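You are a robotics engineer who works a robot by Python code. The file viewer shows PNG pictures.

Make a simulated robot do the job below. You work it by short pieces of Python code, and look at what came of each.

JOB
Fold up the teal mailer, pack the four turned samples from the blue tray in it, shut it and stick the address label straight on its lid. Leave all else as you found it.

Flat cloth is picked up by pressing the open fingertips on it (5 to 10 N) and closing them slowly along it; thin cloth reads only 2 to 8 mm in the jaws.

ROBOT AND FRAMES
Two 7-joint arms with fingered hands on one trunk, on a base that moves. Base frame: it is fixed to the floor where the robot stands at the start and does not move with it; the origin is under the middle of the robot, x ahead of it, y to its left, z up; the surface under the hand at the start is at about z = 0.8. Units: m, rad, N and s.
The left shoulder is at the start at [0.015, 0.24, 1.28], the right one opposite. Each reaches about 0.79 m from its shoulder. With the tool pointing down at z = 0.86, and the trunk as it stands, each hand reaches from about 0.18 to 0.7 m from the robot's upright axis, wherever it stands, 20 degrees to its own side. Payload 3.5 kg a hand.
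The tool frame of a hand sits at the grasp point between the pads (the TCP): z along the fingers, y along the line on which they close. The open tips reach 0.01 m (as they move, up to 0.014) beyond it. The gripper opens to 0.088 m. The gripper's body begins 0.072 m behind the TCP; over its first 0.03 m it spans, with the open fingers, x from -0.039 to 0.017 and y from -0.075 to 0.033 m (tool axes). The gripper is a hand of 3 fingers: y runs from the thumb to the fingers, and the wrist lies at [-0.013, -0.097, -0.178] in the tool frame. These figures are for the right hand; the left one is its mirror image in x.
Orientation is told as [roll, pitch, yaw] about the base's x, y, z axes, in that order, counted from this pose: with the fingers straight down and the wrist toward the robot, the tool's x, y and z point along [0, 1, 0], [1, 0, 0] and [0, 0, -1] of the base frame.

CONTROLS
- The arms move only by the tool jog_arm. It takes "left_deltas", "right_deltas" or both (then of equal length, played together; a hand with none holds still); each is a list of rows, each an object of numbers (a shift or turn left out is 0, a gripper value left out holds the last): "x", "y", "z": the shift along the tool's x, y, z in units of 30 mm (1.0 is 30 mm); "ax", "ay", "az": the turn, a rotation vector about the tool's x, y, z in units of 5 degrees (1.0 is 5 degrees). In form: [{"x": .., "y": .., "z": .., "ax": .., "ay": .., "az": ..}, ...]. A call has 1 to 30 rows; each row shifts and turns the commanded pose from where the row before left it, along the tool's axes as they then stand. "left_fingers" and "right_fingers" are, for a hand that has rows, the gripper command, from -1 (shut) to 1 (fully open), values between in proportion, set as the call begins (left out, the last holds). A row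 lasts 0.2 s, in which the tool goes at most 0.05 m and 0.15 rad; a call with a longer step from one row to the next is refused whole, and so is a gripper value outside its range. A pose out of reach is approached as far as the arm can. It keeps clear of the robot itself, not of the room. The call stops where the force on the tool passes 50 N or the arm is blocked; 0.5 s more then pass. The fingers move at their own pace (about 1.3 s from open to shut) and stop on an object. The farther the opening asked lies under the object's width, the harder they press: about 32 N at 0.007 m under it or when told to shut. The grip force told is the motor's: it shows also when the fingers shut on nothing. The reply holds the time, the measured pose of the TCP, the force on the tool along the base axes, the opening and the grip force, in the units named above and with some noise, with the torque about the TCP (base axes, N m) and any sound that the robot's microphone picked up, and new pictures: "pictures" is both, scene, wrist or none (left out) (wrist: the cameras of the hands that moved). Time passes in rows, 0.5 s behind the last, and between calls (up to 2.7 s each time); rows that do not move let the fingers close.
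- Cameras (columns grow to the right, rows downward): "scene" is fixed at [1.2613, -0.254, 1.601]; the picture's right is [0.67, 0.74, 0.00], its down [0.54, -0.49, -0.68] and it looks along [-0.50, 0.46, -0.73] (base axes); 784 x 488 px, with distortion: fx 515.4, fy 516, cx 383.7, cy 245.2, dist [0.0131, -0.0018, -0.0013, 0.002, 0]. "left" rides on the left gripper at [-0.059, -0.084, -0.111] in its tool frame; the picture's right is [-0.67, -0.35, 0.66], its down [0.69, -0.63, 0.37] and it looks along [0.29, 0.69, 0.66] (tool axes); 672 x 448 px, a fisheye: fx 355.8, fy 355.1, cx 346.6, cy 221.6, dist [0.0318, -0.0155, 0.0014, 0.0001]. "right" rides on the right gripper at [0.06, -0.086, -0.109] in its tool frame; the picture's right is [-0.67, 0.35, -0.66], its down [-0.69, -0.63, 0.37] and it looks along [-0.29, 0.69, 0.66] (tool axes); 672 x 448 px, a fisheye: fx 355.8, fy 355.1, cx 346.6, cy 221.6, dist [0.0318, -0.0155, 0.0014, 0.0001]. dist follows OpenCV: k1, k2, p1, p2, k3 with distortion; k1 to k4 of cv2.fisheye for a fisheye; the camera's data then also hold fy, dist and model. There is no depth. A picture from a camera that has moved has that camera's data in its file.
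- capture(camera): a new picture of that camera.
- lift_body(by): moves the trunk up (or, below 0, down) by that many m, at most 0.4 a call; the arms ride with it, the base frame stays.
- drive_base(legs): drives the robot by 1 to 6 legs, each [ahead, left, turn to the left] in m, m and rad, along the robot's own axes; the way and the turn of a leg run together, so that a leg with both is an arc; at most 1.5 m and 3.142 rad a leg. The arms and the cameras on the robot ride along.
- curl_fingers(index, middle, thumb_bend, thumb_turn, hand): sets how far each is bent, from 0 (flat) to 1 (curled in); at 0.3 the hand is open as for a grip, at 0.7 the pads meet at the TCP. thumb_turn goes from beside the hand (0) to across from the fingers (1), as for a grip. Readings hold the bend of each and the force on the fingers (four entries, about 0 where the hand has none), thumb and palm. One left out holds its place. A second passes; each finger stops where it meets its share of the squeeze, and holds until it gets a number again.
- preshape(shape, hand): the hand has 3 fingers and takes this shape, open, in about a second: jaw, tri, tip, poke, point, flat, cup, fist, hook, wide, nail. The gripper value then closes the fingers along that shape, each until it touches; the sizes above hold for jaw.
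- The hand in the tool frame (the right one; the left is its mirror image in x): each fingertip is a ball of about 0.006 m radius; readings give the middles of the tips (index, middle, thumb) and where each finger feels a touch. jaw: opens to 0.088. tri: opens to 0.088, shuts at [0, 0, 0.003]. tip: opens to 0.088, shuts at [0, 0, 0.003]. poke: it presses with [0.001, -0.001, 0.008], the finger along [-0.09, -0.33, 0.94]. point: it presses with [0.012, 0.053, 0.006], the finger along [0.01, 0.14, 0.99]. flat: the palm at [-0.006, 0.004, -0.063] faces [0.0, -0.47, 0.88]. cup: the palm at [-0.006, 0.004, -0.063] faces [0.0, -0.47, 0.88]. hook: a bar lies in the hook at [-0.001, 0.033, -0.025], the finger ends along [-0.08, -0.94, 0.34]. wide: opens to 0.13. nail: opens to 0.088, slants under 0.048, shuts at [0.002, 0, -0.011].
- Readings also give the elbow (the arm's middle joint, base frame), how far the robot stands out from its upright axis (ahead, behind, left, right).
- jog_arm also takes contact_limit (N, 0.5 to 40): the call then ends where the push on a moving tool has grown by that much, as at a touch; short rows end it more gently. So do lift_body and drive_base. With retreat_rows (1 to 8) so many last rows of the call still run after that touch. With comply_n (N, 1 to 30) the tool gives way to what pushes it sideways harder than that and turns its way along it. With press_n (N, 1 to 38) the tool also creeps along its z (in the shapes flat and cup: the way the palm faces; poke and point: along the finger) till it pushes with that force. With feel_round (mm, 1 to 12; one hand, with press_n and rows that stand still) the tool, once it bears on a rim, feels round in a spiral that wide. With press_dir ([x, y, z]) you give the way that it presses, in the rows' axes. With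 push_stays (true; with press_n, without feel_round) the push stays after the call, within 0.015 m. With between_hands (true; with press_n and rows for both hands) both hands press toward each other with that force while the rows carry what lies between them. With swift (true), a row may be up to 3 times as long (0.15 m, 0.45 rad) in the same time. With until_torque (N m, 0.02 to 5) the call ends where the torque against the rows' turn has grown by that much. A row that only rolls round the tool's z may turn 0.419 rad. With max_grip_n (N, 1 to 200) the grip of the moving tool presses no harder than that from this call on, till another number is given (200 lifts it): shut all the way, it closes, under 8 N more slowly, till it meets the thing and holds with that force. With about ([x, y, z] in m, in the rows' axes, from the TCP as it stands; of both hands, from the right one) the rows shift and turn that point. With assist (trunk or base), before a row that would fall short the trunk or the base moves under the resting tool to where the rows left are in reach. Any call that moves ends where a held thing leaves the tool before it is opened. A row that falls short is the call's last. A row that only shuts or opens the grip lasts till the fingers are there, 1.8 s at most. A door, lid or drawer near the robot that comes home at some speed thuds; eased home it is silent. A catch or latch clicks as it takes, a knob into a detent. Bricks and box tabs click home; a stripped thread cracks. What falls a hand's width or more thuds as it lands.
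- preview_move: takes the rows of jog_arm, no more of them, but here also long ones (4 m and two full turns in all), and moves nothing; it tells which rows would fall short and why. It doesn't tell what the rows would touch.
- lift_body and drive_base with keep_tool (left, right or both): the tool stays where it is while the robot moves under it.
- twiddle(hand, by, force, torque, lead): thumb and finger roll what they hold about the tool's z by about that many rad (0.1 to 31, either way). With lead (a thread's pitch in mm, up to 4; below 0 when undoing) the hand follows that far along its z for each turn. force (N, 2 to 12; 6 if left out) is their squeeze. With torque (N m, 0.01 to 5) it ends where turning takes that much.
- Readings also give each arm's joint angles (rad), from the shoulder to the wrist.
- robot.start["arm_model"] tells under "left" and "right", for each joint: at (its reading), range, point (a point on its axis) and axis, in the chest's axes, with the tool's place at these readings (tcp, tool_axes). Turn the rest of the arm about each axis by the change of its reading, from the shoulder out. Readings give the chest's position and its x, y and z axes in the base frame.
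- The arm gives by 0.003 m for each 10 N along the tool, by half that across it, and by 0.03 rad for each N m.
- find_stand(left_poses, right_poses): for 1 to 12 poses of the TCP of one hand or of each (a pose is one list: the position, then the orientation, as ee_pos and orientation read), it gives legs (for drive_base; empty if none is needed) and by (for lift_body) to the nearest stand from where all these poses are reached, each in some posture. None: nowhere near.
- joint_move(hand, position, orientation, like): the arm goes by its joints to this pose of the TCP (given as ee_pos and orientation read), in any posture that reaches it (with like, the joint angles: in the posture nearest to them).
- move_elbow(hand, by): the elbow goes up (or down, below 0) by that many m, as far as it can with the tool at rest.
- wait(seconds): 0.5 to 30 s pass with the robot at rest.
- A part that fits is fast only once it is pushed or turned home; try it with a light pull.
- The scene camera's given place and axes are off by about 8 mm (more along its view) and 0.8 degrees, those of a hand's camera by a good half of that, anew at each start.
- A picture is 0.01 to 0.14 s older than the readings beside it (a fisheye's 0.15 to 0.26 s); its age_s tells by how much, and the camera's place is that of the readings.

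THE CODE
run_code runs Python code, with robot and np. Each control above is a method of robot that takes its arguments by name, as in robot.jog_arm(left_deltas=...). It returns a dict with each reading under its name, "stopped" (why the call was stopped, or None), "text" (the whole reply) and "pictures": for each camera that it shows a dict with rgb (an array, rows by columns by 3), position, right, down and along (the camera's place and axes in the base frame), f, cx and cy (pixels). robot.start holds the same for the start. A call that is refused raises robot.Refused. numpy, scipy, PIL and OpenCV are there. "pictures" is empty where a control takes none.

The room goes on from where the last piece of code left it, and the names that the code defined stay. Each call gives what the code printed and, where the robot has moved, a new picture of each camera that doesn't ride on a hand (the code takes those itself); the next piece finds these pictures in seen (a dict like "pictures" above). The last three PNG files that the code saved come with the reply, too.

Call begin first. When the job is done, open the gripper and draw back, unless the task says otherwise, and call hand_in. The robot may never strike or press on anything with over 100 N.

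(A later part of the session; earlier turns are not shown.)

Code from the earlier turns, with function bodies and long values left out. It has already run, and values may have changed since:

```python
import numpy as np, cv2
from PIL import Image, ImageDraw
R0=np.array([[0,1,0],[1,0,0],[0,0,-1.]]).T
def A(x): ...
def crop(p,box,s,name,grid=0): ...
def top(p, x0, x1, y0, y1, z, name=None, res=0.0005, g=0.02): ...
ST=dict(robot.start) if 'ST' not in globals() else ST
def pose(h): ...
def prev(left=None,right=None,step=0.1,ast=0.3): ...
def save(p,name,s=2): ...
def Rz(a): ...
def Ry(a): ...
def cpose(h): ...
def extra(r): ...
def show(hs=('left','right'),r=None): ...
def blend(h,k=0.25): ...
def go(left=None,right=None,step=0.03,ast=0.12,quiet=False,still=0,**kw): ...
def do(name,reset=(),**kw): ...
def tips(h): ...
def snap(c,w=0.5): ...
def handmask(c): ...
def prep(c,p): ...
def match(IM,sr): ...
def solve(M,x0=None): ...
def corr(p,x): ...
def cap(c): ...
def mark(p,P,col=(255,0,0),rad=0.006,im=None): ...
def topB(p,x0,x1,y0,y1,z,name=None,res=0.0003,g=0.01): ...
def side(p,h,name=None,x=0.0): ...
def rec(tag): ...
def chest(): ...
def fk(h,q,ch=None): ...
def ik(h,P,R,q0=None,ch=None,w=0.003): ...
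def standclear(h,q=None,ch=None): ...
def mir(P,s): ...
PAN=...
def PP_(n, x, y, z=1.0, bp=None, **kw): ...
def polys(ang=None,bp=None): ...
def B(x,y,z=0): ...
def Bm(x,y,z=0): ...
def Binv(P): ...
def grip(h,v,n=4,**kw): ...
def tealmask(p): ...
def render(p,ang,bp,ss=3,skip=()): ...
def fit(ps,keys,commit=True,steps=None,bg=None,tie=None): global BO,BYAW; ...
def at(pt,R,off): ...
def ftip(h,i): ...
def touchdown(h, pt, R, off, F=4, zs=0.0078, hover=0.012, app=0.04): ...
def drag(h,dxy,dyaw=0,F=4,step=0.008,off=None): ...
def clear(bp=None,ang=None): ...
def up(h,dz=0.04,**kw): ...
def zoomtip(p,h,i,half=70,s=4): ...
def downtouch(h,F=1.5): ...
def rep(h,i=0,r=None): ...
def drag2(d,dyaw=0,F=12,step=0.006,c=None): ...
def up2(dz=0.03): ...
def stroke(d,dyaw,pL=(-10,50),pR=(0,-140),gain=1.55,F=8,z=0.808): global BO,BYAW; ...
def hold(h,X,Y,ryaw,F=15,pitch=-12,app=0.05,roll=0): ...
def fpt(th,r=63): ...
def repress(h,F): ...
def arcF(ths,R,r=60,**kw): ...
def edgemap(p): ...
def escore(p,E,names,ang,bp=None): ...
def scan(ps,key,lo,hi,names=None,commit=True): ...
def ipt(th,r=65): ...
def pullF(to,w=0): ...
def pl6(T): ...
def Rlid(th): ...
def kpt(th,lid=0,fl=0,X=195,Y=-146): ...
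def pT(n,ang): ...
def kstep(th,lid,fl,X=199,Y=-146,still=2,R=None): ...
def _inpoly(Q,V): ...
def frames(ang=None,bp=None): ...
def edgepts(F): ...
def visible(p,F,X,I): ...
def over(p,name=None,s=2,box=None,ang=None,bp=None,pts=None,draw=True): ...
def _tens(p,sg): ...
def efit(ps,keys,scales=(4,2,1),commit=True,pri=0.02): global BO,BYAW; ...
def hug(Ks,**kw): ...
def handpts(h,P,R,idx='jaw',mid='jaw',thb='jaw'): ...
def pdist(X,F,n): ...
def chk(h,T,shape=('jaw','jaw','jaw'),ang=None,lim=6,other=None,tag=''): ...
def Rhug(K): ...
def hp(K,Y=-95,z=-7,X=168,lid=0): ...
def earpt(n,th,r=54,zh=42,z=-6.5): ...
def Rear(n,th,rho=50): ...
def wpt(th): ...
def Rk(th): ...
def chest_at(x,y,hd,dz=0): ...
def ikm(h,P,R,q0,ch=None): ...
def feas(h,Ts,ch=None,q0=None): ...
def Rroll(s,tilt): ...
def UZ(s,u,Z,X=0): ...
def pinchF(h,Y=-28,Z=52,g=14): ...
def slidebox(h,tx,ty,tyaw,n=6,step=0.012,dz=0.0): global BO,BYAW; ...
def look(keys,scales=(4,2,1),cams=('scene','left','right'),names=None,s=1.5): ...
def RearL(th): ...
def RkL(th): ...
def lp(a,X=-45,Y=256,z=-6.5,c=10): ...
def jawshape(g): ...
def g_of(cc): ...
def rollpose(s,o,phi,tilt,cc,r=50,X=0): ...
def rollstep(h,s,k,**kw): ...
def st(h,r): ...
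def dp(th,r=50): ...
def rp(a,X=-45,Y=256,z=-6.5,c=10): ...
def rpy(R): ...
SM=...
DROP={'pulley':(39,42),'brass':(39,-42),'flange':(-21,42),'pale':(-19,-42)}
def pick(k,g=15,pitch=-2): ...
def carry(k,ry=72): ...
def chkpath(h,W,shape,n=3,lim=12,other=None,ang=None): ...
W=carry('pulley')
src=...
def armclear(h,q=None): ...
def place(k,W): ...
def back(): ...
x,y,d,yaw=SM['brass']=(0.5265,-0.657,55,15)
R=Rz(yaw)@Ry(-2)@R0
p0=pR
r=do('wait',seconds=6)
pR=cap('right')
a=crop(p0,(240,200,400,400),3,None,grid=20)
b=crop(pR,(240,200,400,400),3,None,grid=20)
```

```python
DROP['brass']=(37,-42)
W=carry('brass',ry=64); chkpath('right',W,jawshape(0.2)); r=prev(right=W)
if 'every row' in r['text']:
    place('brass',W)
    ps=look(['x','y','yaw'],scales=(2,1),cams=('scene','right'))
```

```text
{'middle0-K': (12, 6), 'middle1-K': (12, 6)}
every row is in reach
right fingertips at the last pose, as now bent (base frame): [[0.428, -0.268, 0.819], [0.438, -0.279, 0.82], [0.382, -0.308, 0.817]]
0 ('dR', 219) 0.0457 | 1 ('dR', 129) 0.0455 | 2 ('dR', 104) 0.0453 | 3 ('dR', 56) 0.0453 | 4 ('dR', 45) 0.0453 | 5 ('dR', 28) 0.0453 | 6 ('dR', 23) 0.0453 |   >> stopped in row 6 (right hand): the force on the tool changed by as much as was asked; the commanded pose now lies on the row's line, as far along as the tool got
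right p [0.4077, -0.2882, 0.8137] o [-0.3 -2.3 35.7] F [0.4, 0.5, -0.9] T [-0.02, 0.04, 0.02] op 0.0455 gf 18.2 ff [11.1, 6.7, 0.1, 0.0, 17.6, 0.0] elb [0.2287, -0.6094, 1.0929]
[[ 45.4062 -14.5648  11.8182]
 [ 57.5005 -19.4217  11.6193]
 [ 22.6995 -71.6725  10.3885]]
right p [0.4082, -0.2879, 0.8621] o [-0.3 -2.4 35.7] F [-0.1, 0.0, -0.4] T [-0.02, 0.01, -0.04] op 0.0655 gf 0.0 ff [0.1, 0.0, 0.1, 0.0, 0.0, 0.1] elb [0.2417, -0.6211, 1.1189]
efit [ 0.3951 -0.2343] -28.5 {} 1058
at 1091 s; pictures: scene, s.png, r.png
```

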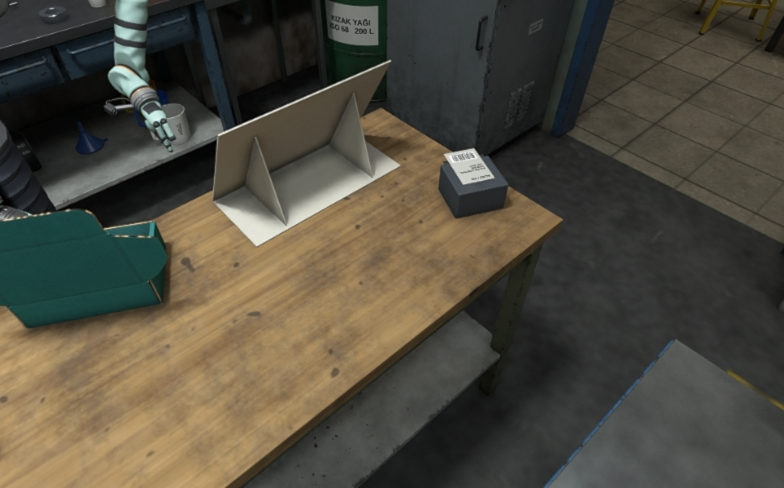

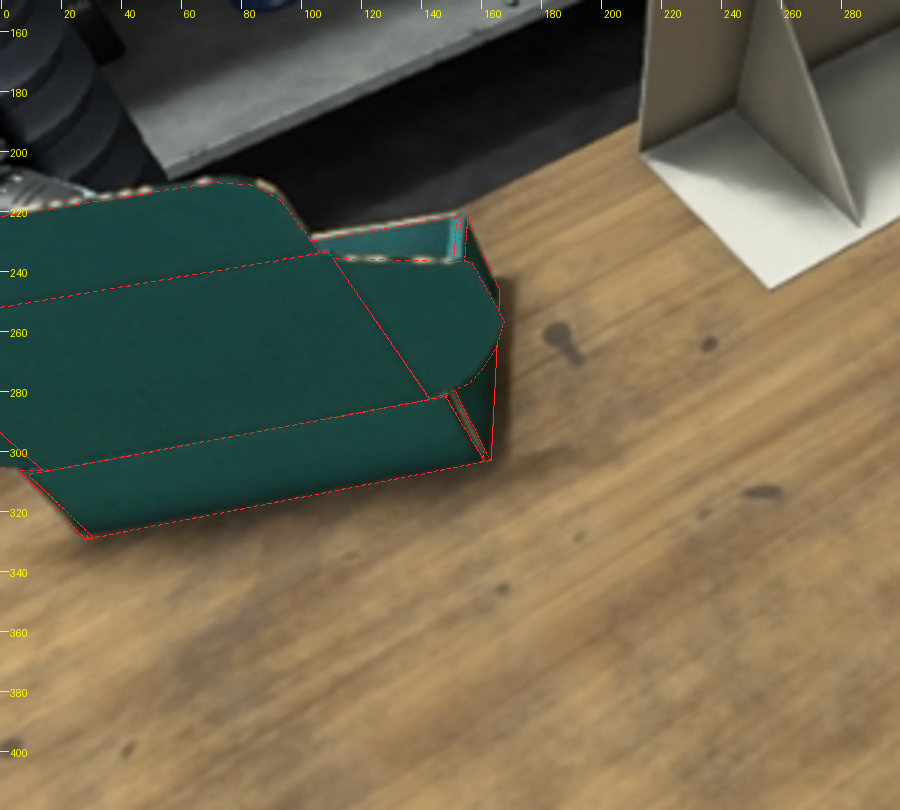

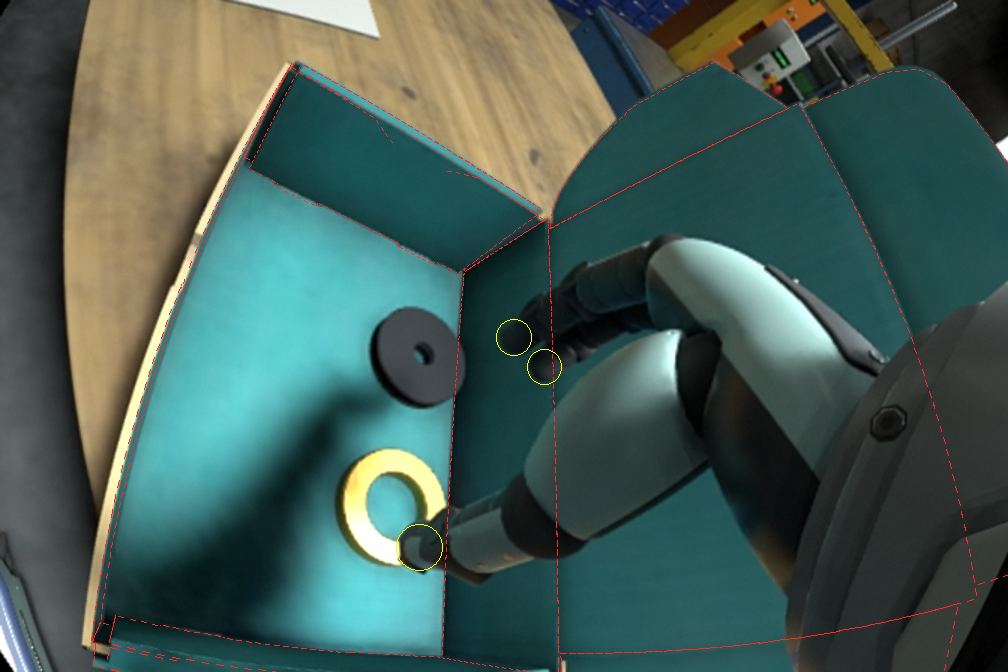

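```python
back()
SM['flange']=(0.434,-0.5705,57,45)
pick('flange',g=18,pitch=0.5); p0=snap('right'); r=do('wait',seconds=5); show('right'); print(r.get('right_touch'),ST['right_fingertips'])
pR=cap('right'); a=crop(p0,(220,180,420,420),3,None,grid=20); b=crop(pR,(220,180,420,420),3,None,grid=20)
Image.fromarray(np.concatenate([np.array(a),np.array(b)],1)).save('r.png')
```

```text
>> stopped in row 6 (right hand): the force on the tool changed by as much as was asked; the commanded pose now lies on the row's line, as far along as the tool got
down [[0.45893769482511015, -0.5390910292527691, 0.8104385405761134], [0.4702648365267195, -0.5496884127038796, 0.8104021419251705], [0.40274444057907355, -0.6021385676823482, 0.812086592520388]] [0.1, 0.6, 0.0, 0.0, 0.1, 0.1]
right p [0.433, -0.5717, 0.8191] o [-0.1  0.5 44.7] F [0.6, 0.1, 2.9] T [0.04, -0.04, 0.0] op 0.0397 gf 18.0 ff [11.8, 5.6, 0.1, 0.1, 16.3, 0.0] elb [0.1996, -0.7915, 1.1749]
shut [[0.4487081971164254, -0.5493748945388199, 0.8159532223626839], [0.46040277064015017, -0.5587630063165494, 0.8155528383631864], [0.4148761614069122, -0.5896686325515296, 0.8168295994010284]]
right p [0.4342, -0.5717, 0.8315] o [ 0.2  0.8 44.8] F [-0.2, -1.1, -0.6] T [0.03, -0.03, 0.0] op 0.0387 gf 18.0 ff [10.7, 5.5, 0.1, 0.0, 16.3, 0.0] elb [0.196, -0.7945, 1.1861]
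[-0.01, -0.15, -0.98] [[0.4498664924422439, -0.5493621156803624, 0.8282381081134407], [0.46156725132181714, -0.5587393643547892, 0.8277696543376536], [0.41607926427669734, -0.5896874271664724, 0.8293572445830018]]
right p [0.4342, -0.5716, 0.8315] o [ 0.2  0.8 44.8] F [0.5, -0.5, -1.4] T [-0.03, 0.0, -0.01] op 0.0387 gf 17.5 ff [10.8, 5.5, 0.0, 0.0, 16.3, 0.0] elb [0.196, -0.7945, 1.1861]
[[0.002, 0.0289, 0.0088], [-0.0068, 0.028, 0.009], [-0.0017, -0.0296, 0.0096]] [[0.0048, 0.0269, 0.0029], [-0.0101, 0.0286, 0.0033], [0.0, -0.0255, 0.0025]]
at 1109 s; pictures: scene, r.png
```

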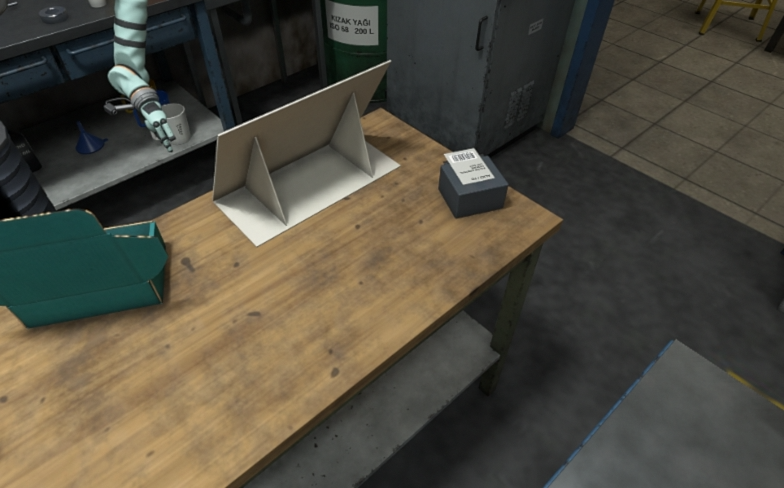

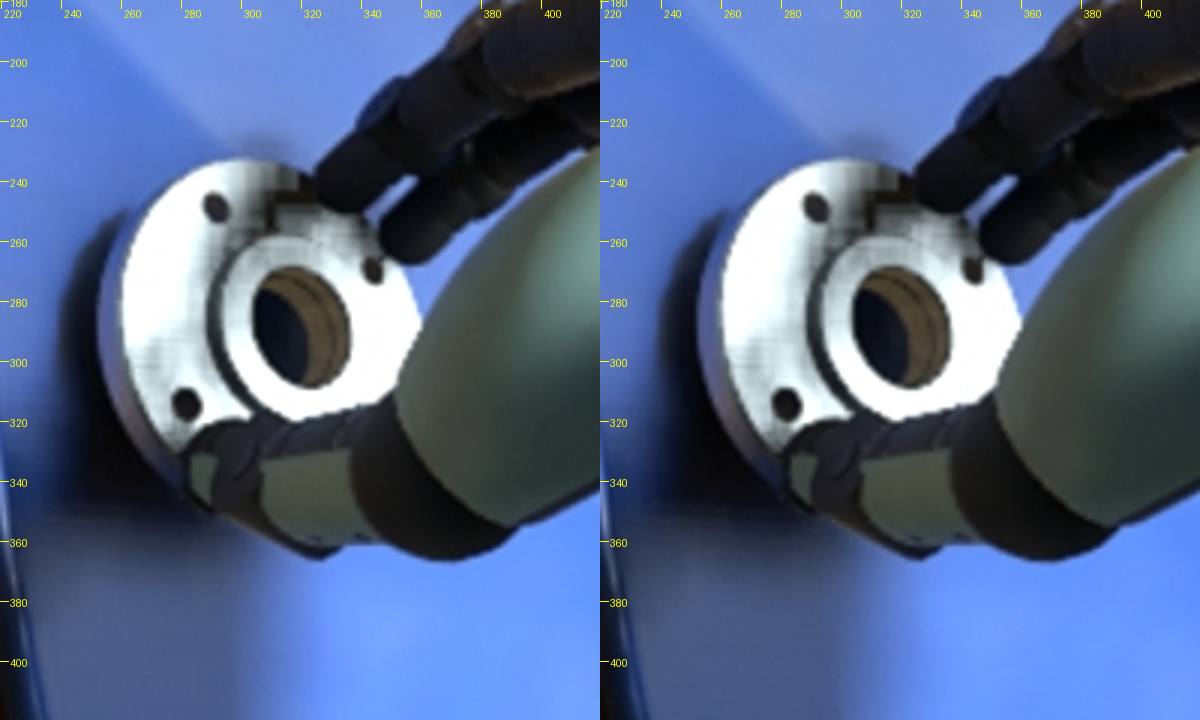

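```python
P,R=cpose('right'); r=go(right=(P+[0,0,-0.018],R),step=0.002,contact_limit=2.5)
P,R=pose('right'); r=go(right=(P,R),right_fingers=g_of(57+13+14),still=4,quiet=True)
R=Rz(45)@Ry(-0.5)@R0
r=go(right=(A([0.434,-0.5712,0.808]),R),step=0.0015,contact_limit=2.5,quiet=True); print(tips('right').tolist())
P,_=pose('right'); r=go(right=(P+[0,0,-0.0005],R),still=1); 
r=go(right=cpose('right'),still=6,right_fingers=-1,max_grip_n=12); print('shut',tips('right').tolist(),r.get('right_touch'))
r=up('right',0.015,step=0.005,still=2); print(r.get('right_mean force'),tips('right').tolist(),r.get('right_touch'),ST['right_fingertips'])
p0=snap('right'); r=do('wait',seconds=4); show('right')
pR=cap('right'); a=crop(p0,(220,180,420,420),3,None,grid=20); b=crop(pR,(220,180,420,420),3,None,grid=20)
Image.fromarray(np.concatenate([np.array(a),np.array(b)],1)).save('r.png')
```

```text
>> stopped in row 9 (right hand): the force on the tool changed by as much as was asked; the commanded pose now lies on the row's line, as far along as the tool got
right p [0.4344, -0.5707, 0.819] o [ 0.2  0.8 44.8] F [0.1, -0.8, -1.8] T [0.0, -0.01, 0.0] op 0.0386 gf 18.0 ff [10.7, 5.5, 0.0, 0.0, 16.3, 0.0] elb [0.1974, -0.7902, 1.1739]
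  >> stopped in row 7 (right hand): the force on the tool changed by as much as was asked; the commanded pose now lies on the row's line, as far along as the tool got
[[0.4596961693278983, -0.5382050980330984, 0.8108158311739002], [0.4702207837729939, -0.5477661608295955, 0.810619441297577], [0.4029584320633061, -0.6019757748804383, 0.8114402865576071]]
right p [0.4336, -0.5693, 0.8153] o [ 0.1 -0.5 45.3] F [0.4, -0.3, 1.6] T [0.04, -0.08, -0.06] op 0.0711 gf 0.1 ff [0.0, 2.6, 0.1, 0.1, 0.0, 0.0] elb [0.1958, -0.7904, 1.1694]
right p [0.4337, -0.5692, 0.8149] o [ 0.2 -0.1 45.3] F [-0.4, 0.4, 2.9] T [-0.01, 0.04, 0.02] op 0.0498 gf 11.9 ff [7.9, 3.8, 0.0, 0.0, 11.5, 0.0] elb [0.1957, -0.7895, 1.1735]
shut [[0.4508709469023855, -0.5425742791224967, 0.8119880298372515], [0.46148024160127066, -0.5555971847225991, 0.8121176281513898], [0.4100041293029215, -0.593718073306814, 0.8124302240528677]] [[0.0046, 0.0273, 0.0027], [-0.0095, 0.0269, 0.004], [0.0006, -0.0297, 0.0033]]
  >> stopped in row 4 (right hand): the held thing left the tool; the commanded pose is now the measured one
right p [0.4323, -0.5704, 0.8234] o [ 0.2 -0.1 45.3] F [-0.2, -0.4, 0.9] T [-0.01, -0.04, -0.01] op 0.0224 gf 0.0 ff [0.4, 0.0, 0.0, 0.0, 0.3, 0.0] elb [0.1964, -0.7945, 1.1792]
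None [[0.44048287386589147, -0.5552756565301066, 0.8194522398882909], [0.45064133267238415, -0.5636328818501317, 0.8193022411312211], [0.4187159946683766, -0.5824144967334227, 0.8205686280016569]] [[0.0042, 0.0122, 0.0075], None, None] [[0.0048, 0.0165, 0.004], [-0.0083, 0.0177, 0.0041], [0.0012, -0.0181, 0.0028]]
right p [0.434, -0.5696, 0.8245] o [ 0.2 -0.1 45.3] F [-0.8, 1.0, 1.7] T [-0.04, -0.01, -0.01] op 0.0 gf 11.9 ff [0.0, 0.0, 0.0, 0.1, 0.0, 0.0] elb [0.1951, -0.7937, 1.178]
at 1124 s; pictures: scene, r.png
```

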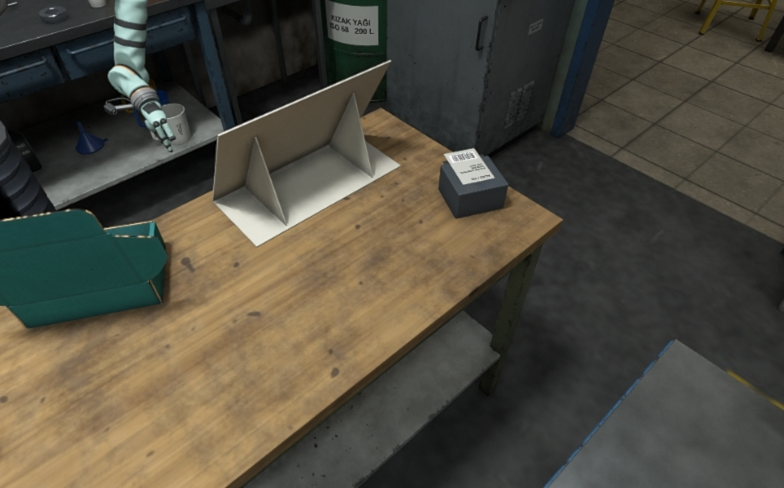

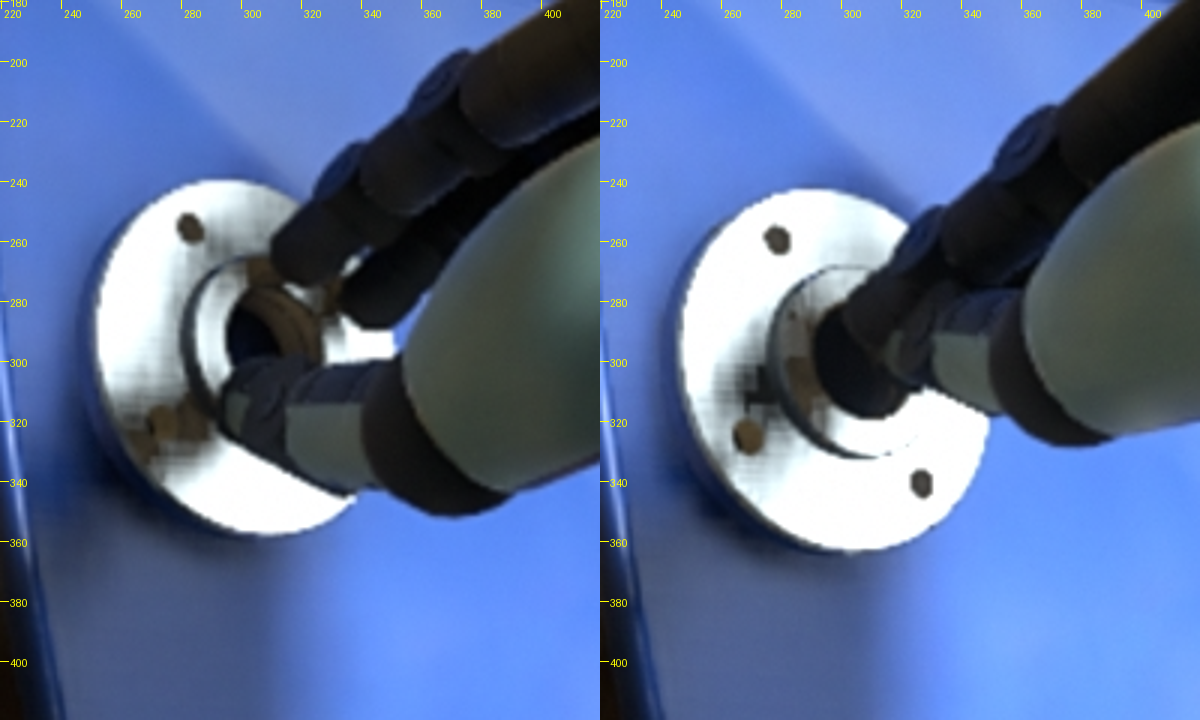

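```python
grip('right',0.0,3); up('right',0.045,step=0.015,quiet=True)
do('preshape',shape='nail',hand='right'); grip('right',-0.1,6); do('wait',seconds=0.8); show('right'); print(ST['right_fingertips'])
pR=cap('right'); top(pR,0.385,0.485,-0.70,-0.52,0.8125,'t.png',res=0.0002,g=0.01); save(mark(pR,tips('right')),'r.png',2)
```

```text
right p [0.4333, -0.5703, 0.8681] o [ 0.2 -0.1 45.3] F [0.0, -0.4, 0.1] T [0.02, 0.0, 0.0] op 0.0405 gf 0.1 ff [0.0, 0.2, 0.1, 0.1, 0.0, 0.0] elb [0.1906, -0.8057, 1.2054]
[[-0.0002, 0.0257, -0.0106], [-0.0079, -0.0032, -0.0402], [-0.0002, -0.026, -0.0105]]
at 1132 s; pictures: scene, t.png, r.png
```

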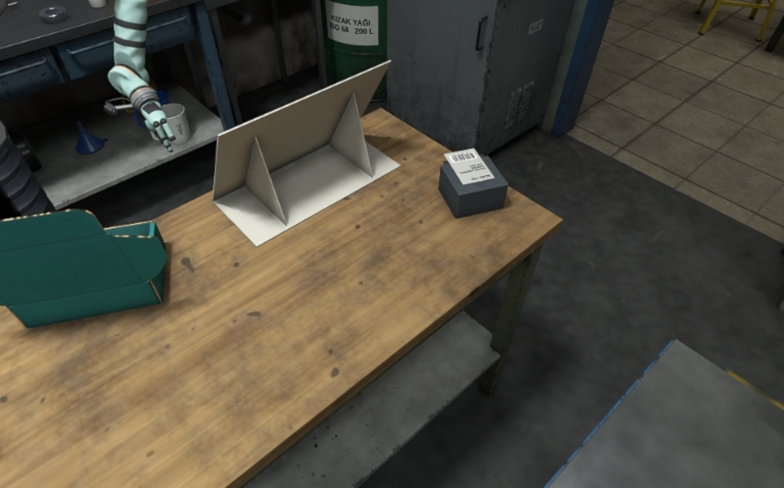

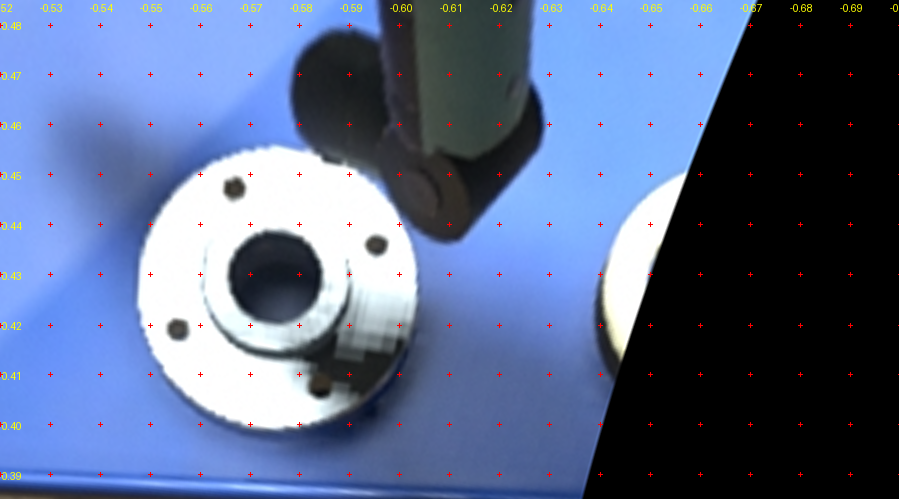

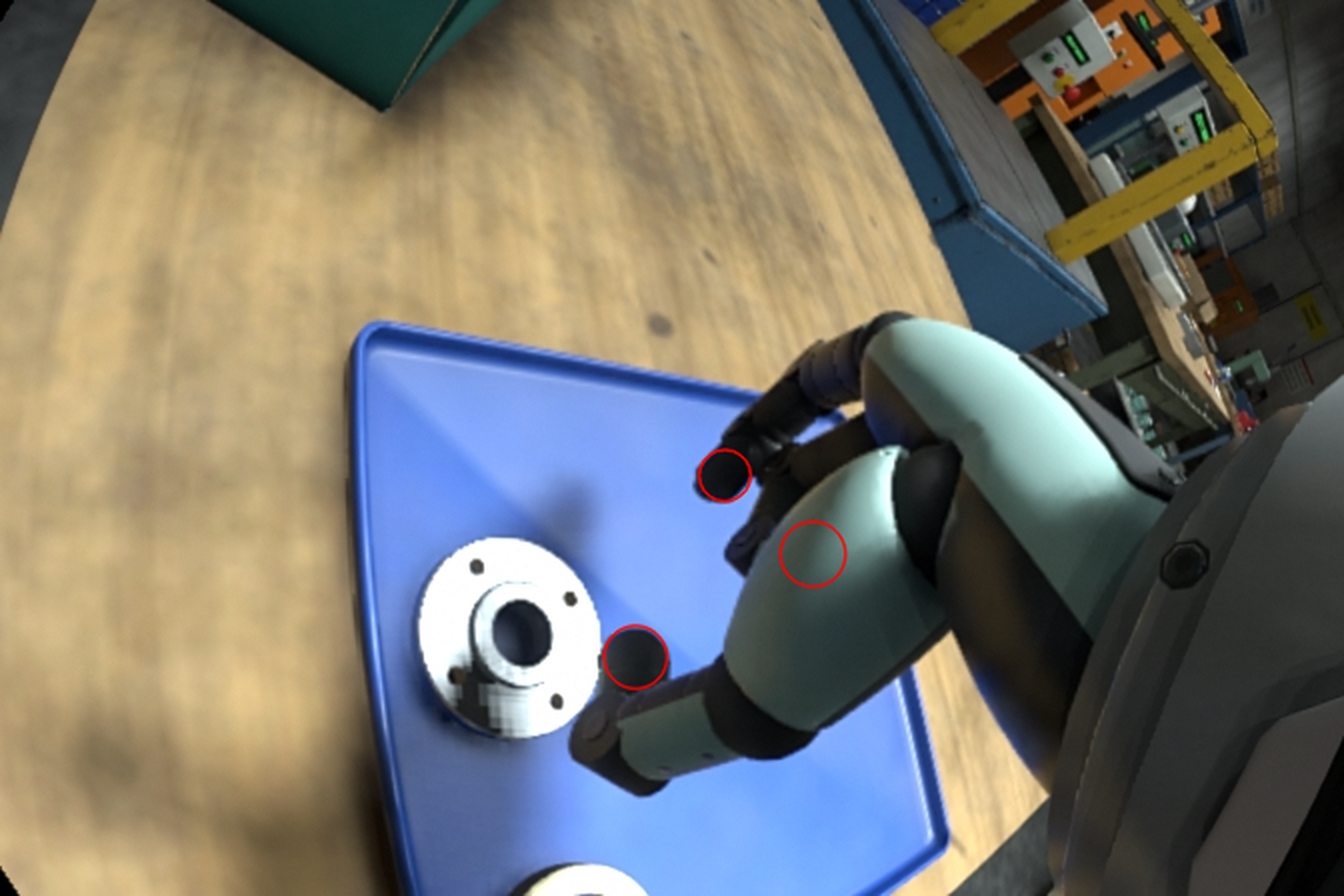

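```python
R=Rz(45)@R0; P=A([0.4282,-0.5755,0.807])
r=go(right=[(P+[0,0,0.03],R),(P+[0,0,0.009],R)],right_fingers=-0.15,step=0.012,still=1)
r=go(right=(P+[0,0,-0.004],R),step=0.0015,contact_limit=2.5,quiet=True); print(tips('right').tolist())
r=go(right=cpose('right'),still=4,press_n=3.0); print(tips('right').tolist(),r.get('right_touch'))
r=go(right=cpose('right'),still=8,right_fingers=-1,max_grip_n=5,press_n=3.0); print('shut',tips('right').tolist(),r.get('right_touch'))
p0=snap('right')
r=up('right',0.008,step=0.004,still=3); print(r.get('right_mean force'),tips('right').tolist(),r.get('right_touch'),ST['right_fingertips'])
pR=snap('right'); a=crop(p0,(220,180,420,420),3,None,grid=20); b=crop(pR,(220,180,420,420),3,None,grid=20)
Image.fromarray(np.concatenate([np.array(a),np.array(b)],1)).save('r.png')
```

```text
right p [0.4292, -0.5767, 0.816] o [ 0.  -0.2 44.9] F [0.4, -0.7, 0.1] T [-0.01, -0.03, 0.0] op 0.0373 gf 0.0 ff [0.1, 0.0, 0.0, 0.1, 0.0, 0.1] elb [0.1914, -0.7974, 1.1714]
  >> stopped in row 9 (right hand): the force on the tool changed by as much as was asked; the commanded pose now lies on the row's line, as far along as the tool got
[[0.4465924641770146, -0.5598471903388199, 0.8171183720065162], [0.43400732448886514, -0.584824902501278, 0.8467860000572915], [0.41083404885102964, -0.5947996327948942, 0.8171683692981894]]
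right p [0.4299, -0.5767, 0.8066] o [-0.1 -0.3 44.9] F [0.5, -1.2, 3.1] T [0.06, -0.08, -0.03] op 0.0374 gf 0.0 ff [3.1, 0.1, 0.0, 0.0, 0.0, 0.0] elb [0.1909, -0.7946, 1.1642]
[[0.4462707496756869, -0.5596400359313205, 0.816940995166393], [0.4336224403790415, -0.5845965469787395, 0.8465995997909609], [0.41171216207917255, -0.5946653216294397, 0.8172465849227109]] [[0.0042, 0.0211, -0.0037], None, None]
right p [0.4298, -0.5768, 0.8069] o [-0.1 -0.1 44.9] F [-0.4, 0.1, 4.1] T [0.02, 0.03, -0.03] op 0.0244 gf 5.2 ff [6.4, 0.0, 0.0, 0.1, 6.8, 0.0] elb [0.1909, -0.7946, 1.1642]
shut [[0.4415998445143029, -0.562886504505552, 0.8169333599837866], [0.43403831894573836, -0.5833113232432532, 0.8552122067611909], [0.4146178683852591, -0.590355206058978, 0.8178571560329919]] [[0.0009, 0.0137, -0.0073], None, [0.0, -0.0152, -0.0059]]
  >> stopped in row 5 (right hand): the held thing left the tool; the commanded pose is now the measured one
right p [0.4285, -0.5757, 0.8148] o [ 0.  -0.1 44.9] F [1.0, 0.4, -0.2] T [-0.02, 0.02, -0.03] op 0.0131 gf 0.0 ff [0.1, 0.0, 0.2, 0.0, 0.0, 0.1] elb [0.1907, -0.7987, 1.1703]
[0.21, -0.15, -1.07] [[0.4335174763656162, -0.567307157596246, 0.8252189791873402], [0.43104802747597554, -0.5841745628222531, 0.8546917202054932], [0.4166628200021428, -0.5849620928472242, 0.825770178019874]] None [[0.0024, 0.0095, -0.0104], [-0.0078, -0.0041, -0.0399], [0.0018, -0.0149, -0.011]]
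at 1143 s; pictures: scene, r.png
```

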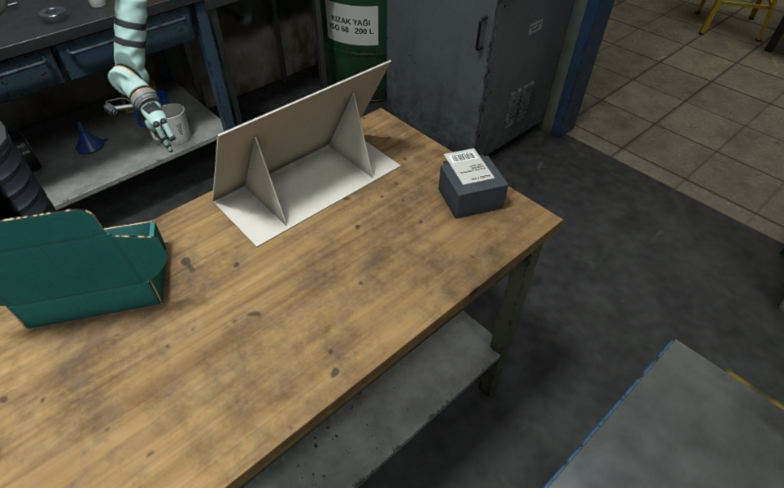

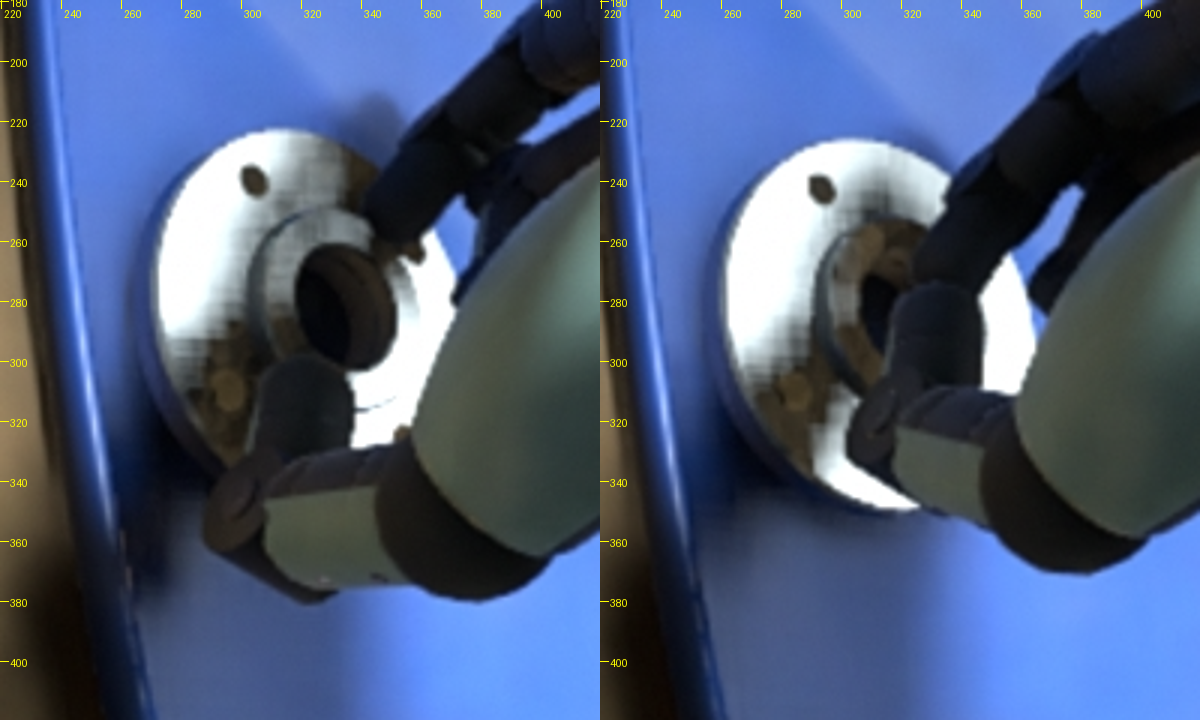

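```python
grip('right',-0.1,3); up('right',0.04,step=0.015,quiet=True)
do('preshape',shape='jaw',hand='right'); grip('right',g_of(57+13+10),5); 
R=Rz(65)@Ry(-0.9)@R0
r=go(right=(A([0.4285,-0.5755,0.86]),R),quiet=True)
pR=snap('right'); top(pR,0.385,0.485,-0.70,-0.52,0.8105,'t.png',res=0.0002,g=0.01); print(ST['right_fingertips'])
```

```text
[[0.0044, 0.04, 0.0029], [-0.0088, 0.0403, 0.0028], [-0.0002, -0.0409, 0.0017]]
at 1150 s; pictures: scene, t.png
```

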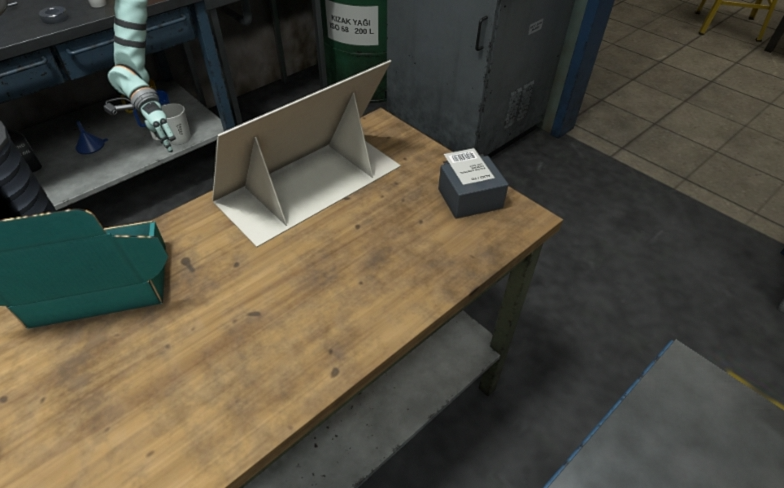

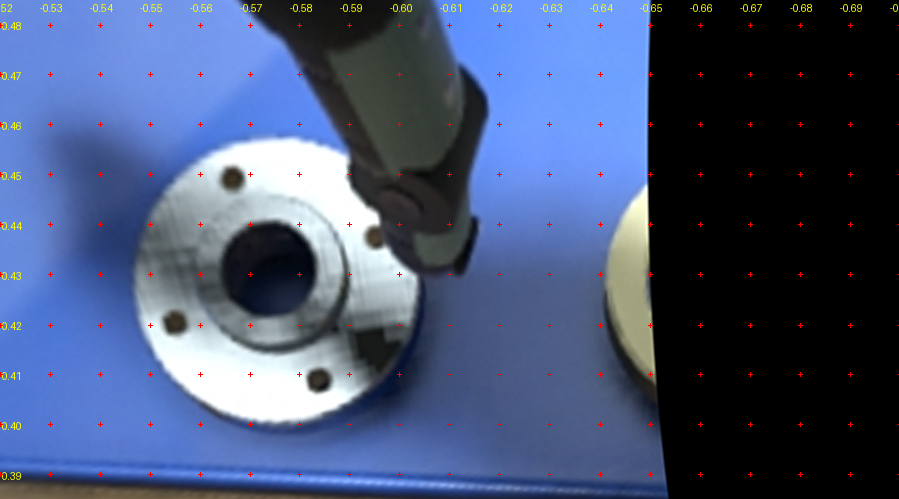

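```python
P=A([0.429,-0.5753,0.8135])+R@A([0.001,0,0])
r=go(right=(P+[0,0,0.008],R),step=0.012,still=1)
r=go(right=(P+[0,0,-0.005],R),step=0.002,contact_limit=2.5,quiet=True); print('down',tips('right').round(4).tolist(),ST['right_finger forces'])
r=go(right=cpose('right'),still=6,press_n=12.0); print('press',tips('right').round(4).tolist(),r.get('right_touch'))
r=go(right=cpose('right'),still=8,right_fingers=-1,max_grip_n=10,press_n=12.0); print('shut',tips('right').round(4).tolist(),r.get('right_touch'),ST['right_fingertips'])
p0=snap('right'); crop(p0,(220,180,420,420),4,'r.png',grid=20);
```

```text
right p [0.4279, -0.5735, 0.8188] o [-0.1 -1.  65.1] F [0.0, 0.0, 0.8] T [-0.01, 0.03, -0.05] op 0.0662 gf 0.1 ff [0.0, 0.0, 0.0, 0.1, 0.0, 0.0] elb [0.1783, -0.7975, 1.1361]
  >> stopped in row 6 (right hand): the force on the tool changed by as much as was asked; the commanded pose now lies on the row's line, as far along as the tool got
down [[0.4418, -0.5364, 0.8118], [0.4539, -0.5417, 0.8119], [0.4119, -0.6117, 0.8116]] [0.0, 0.2, 0.1, 0.0, 1.3, 0.0]
right p [0.4291, -0.5738, 0.8137] o [-0.2 -1.  64.9] F [-0.9, -1.2, 13.1] T [-0.08, 0.0, -0.01] op 0.0656 gf 0.1 ff [0.1, 6.3, 0.1, 0.1, 7.0, 0.1] elb [0.181, -0.795, 1.1339]
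press [[0.4421, -0.5357, 0.8115], [0.4542, -0.541, 0.8117], [0.4112, -0.6118, 0.8103]] [None, [-0.0074, 0.0411, 0.0097], [0.0033, -0.0464, 0.0082]]
right p [0.4284, -0.5746, 0.8131] o [-0.3 -0.6 64.9] F [0.3, -1.5, 11.7] T [-0.33, 0.16, 0.0] op 0.0504 gf 9.9 ff [5.8, 4.0, 0.0, 0.1, 17.0, 0.0] elb [0.1796, -0.7944, 1.1335]
shut [[0.437, -0.5456, 0.8111], [0.4489, -0.552, 0.8106], [0.4139, -0.6069, 0.8103]] [[0.0046, 0.0274, 0.0044], [-0.0072, 0.0275, 0.0069], [0.0019, -0.0353, 0.0063]] [[0.0045, 0.0299, 0.0023], [-0.009, 0.0291, 0.0028], [-0.0005, -0.0354, 0.0024]]
at 1157 s; pictures: scene, r.png
```

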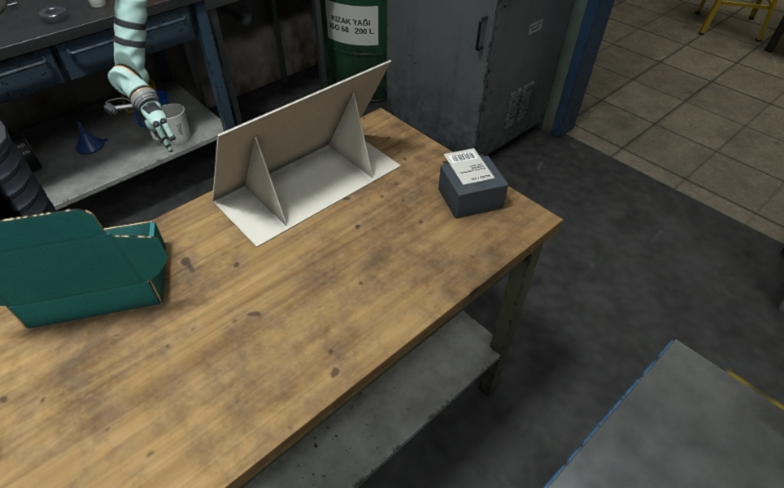

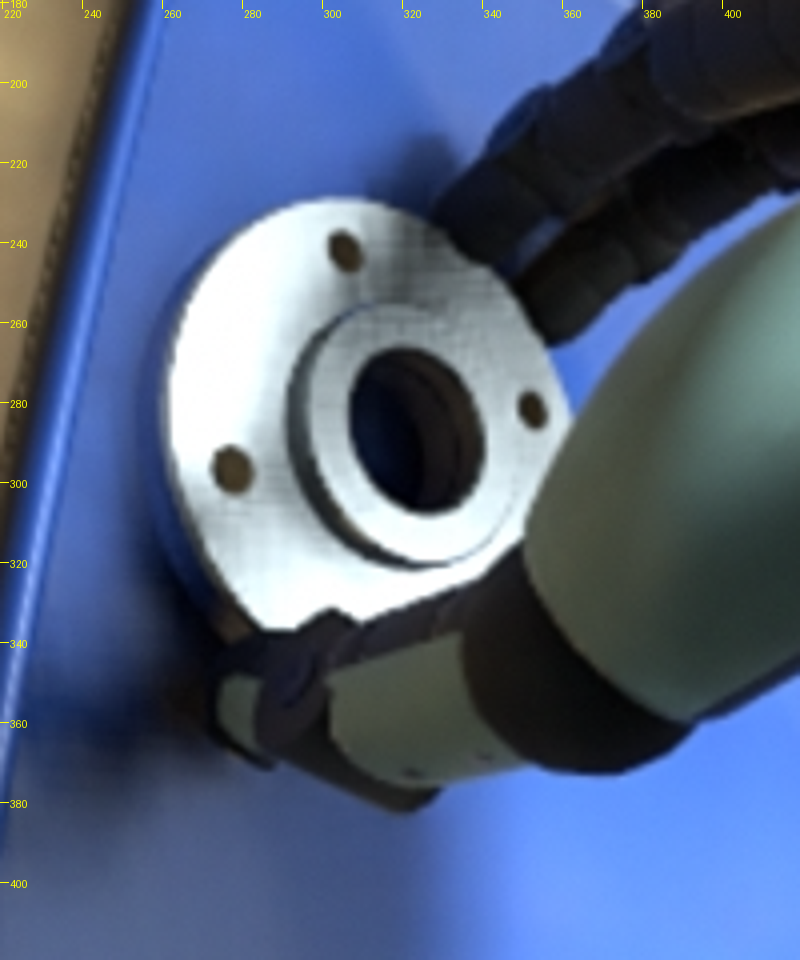

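```python
r=up('right',0.010,step=0.002,still=3); print(r.get('right_mean force'),tips('right').round(4).tolist(),r.get('right_touch'),ST['right_fingertips'])
p1=snap('right'); r=do('wait',seconds=5); show('right'); print(r.get('right_mean force'),r.get('right_touch'),ST['right_fingertips'])
pR=cap('right')
Image.fromarray(np.concatenate([np.array(crop(p,(230,190,400,410),3,None,grid=20)) for p in (p0,p1,pR)],1)).save('r.png')
```

```text
right p [0.4288, -0.5753, 0.8194] o [-0.2 -1.1 64.9] F [0.5, -0.7, 4.8] T [0.06, -0.01, 0.0] op 0.0408 gf 9.7 ff [4.0, 1.2, 0.0, 0.1, 6.9, 0.1] elb [0.1798, -0.7973, 1.1385]
[0.03, -0.74, 3.73] [[0.4358, -0.549, 0.8156], [0.4494, -0.5538, 0.8168], [0.4174, -0.5984, 0.8157]] [[0.005, 0.0284, 0.0105], [-0.0059, 0.0285, 0.0102], [-0.0023, -0.0283, 0.0086]] [[0.0048, 0.0267, 0.0043], [-0.0095, 0.0281, 0.0032], [0.0006, -0.0258, 0.0032]]
right p [0.4289, -0.5751, 0.8191] o [-0.2 -1.1 64.9] F [-0.4, -0.2, 4.3] T [-0.02, -0.02, -0.01] op 0.0424 gf 5.1 ff [1.1, 1.0, 0.0, 0.1, 3.2, 0.0] elb [0.1798, -0.7973, 1.1385]
[-0.07, -0.4, 4.03] [[0.0067, 0.0286, 0.0093], [-0.0051, 0.0278, 0.0093], [-0.0009, -0.0283, 0.0091]] [[0.0059, 0.0265, 0.0025], [-0.0089, 0.0276, 0.0033], [-0.0002, -0.0271, 0.0014]]
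at 1164 s; pictures: scene, r.png
```

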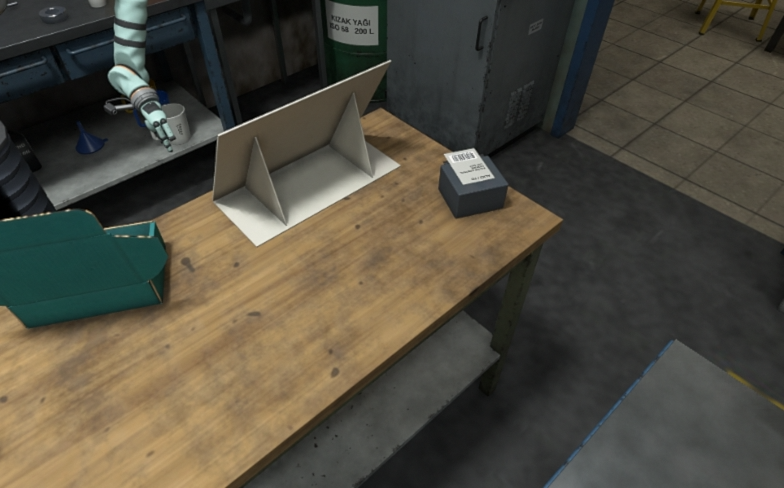

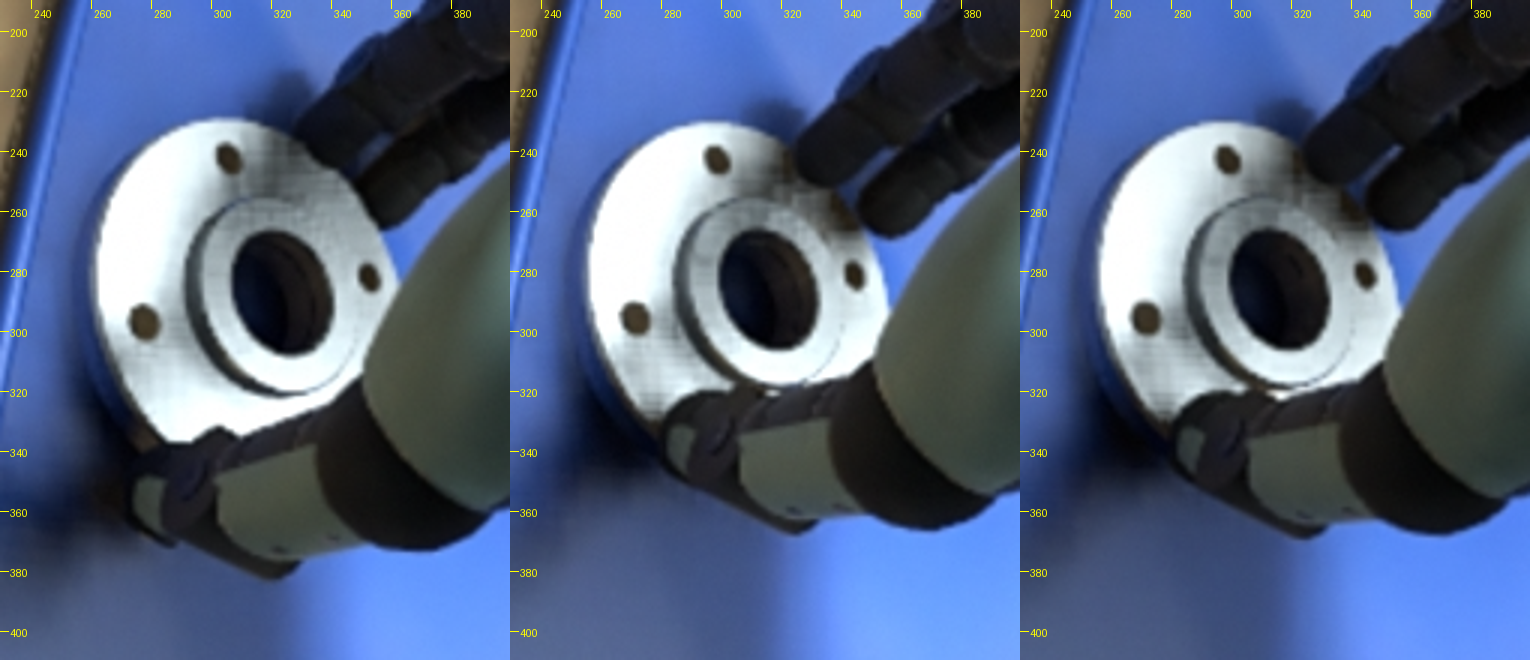

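```python
grip('right',g_of(57+13+10),4); up('right',0.04,step=0.015,quiet=True)
do('preshape',shape='nail',hand='right'); ims=[]
for g in (0.6,0.45,0.35,0.25,0.15,0.05):
    grip('right',g,4); print(g,ST['right_opening'],ST['right_fingertips'][0],ST['right_fingertips'][2],ST['right_bend'])
    if g in (0.45,0.25,0.05): ims.append(np.array(crop(snap('right'),(240,180,420,420),3,None,grid=20)))
Image.fromarray(np.concatenate(ims,1)).save('r.png')
```

```text
0.6 0.0704 [0.0001, 0.0404, 0.0025] [-0.0001, -0.0418, 0.0017] [0.38, 0.93, 0.39, 1.0]
0.45 0.0629 [0.0001, 0.037, -0.0006] [-0.0012, -0.0384, -0.0018] [0.43, 0.93, 0.38, 1.0]
0.35 0.0611 [0.0008, 0.0252, -0.0046] [0.0009, -0.0258, -0.0029] [0.57, 0.96, 0.46, 1.0]
0.25 0.055 [0.0001, 0.0334, -0.0075] [0.0005, -0.0342, -0.0071] [0.49, 0.93, 0.38, 1.0]
0.15 0.0504 [0.0002, 0.031, -0.0088] [-0.0003, -0.031, -0.0097] [0.53, 0.93, 0.38, 1.0]
0.05 0.0456 [0.0004, 0.0289, -0.0104] [-0.0003, -0.0306, -0.0116] [0.56, 0.93, 0.38, 1.0]
at 1178 s; pictures: scene, r.png
```

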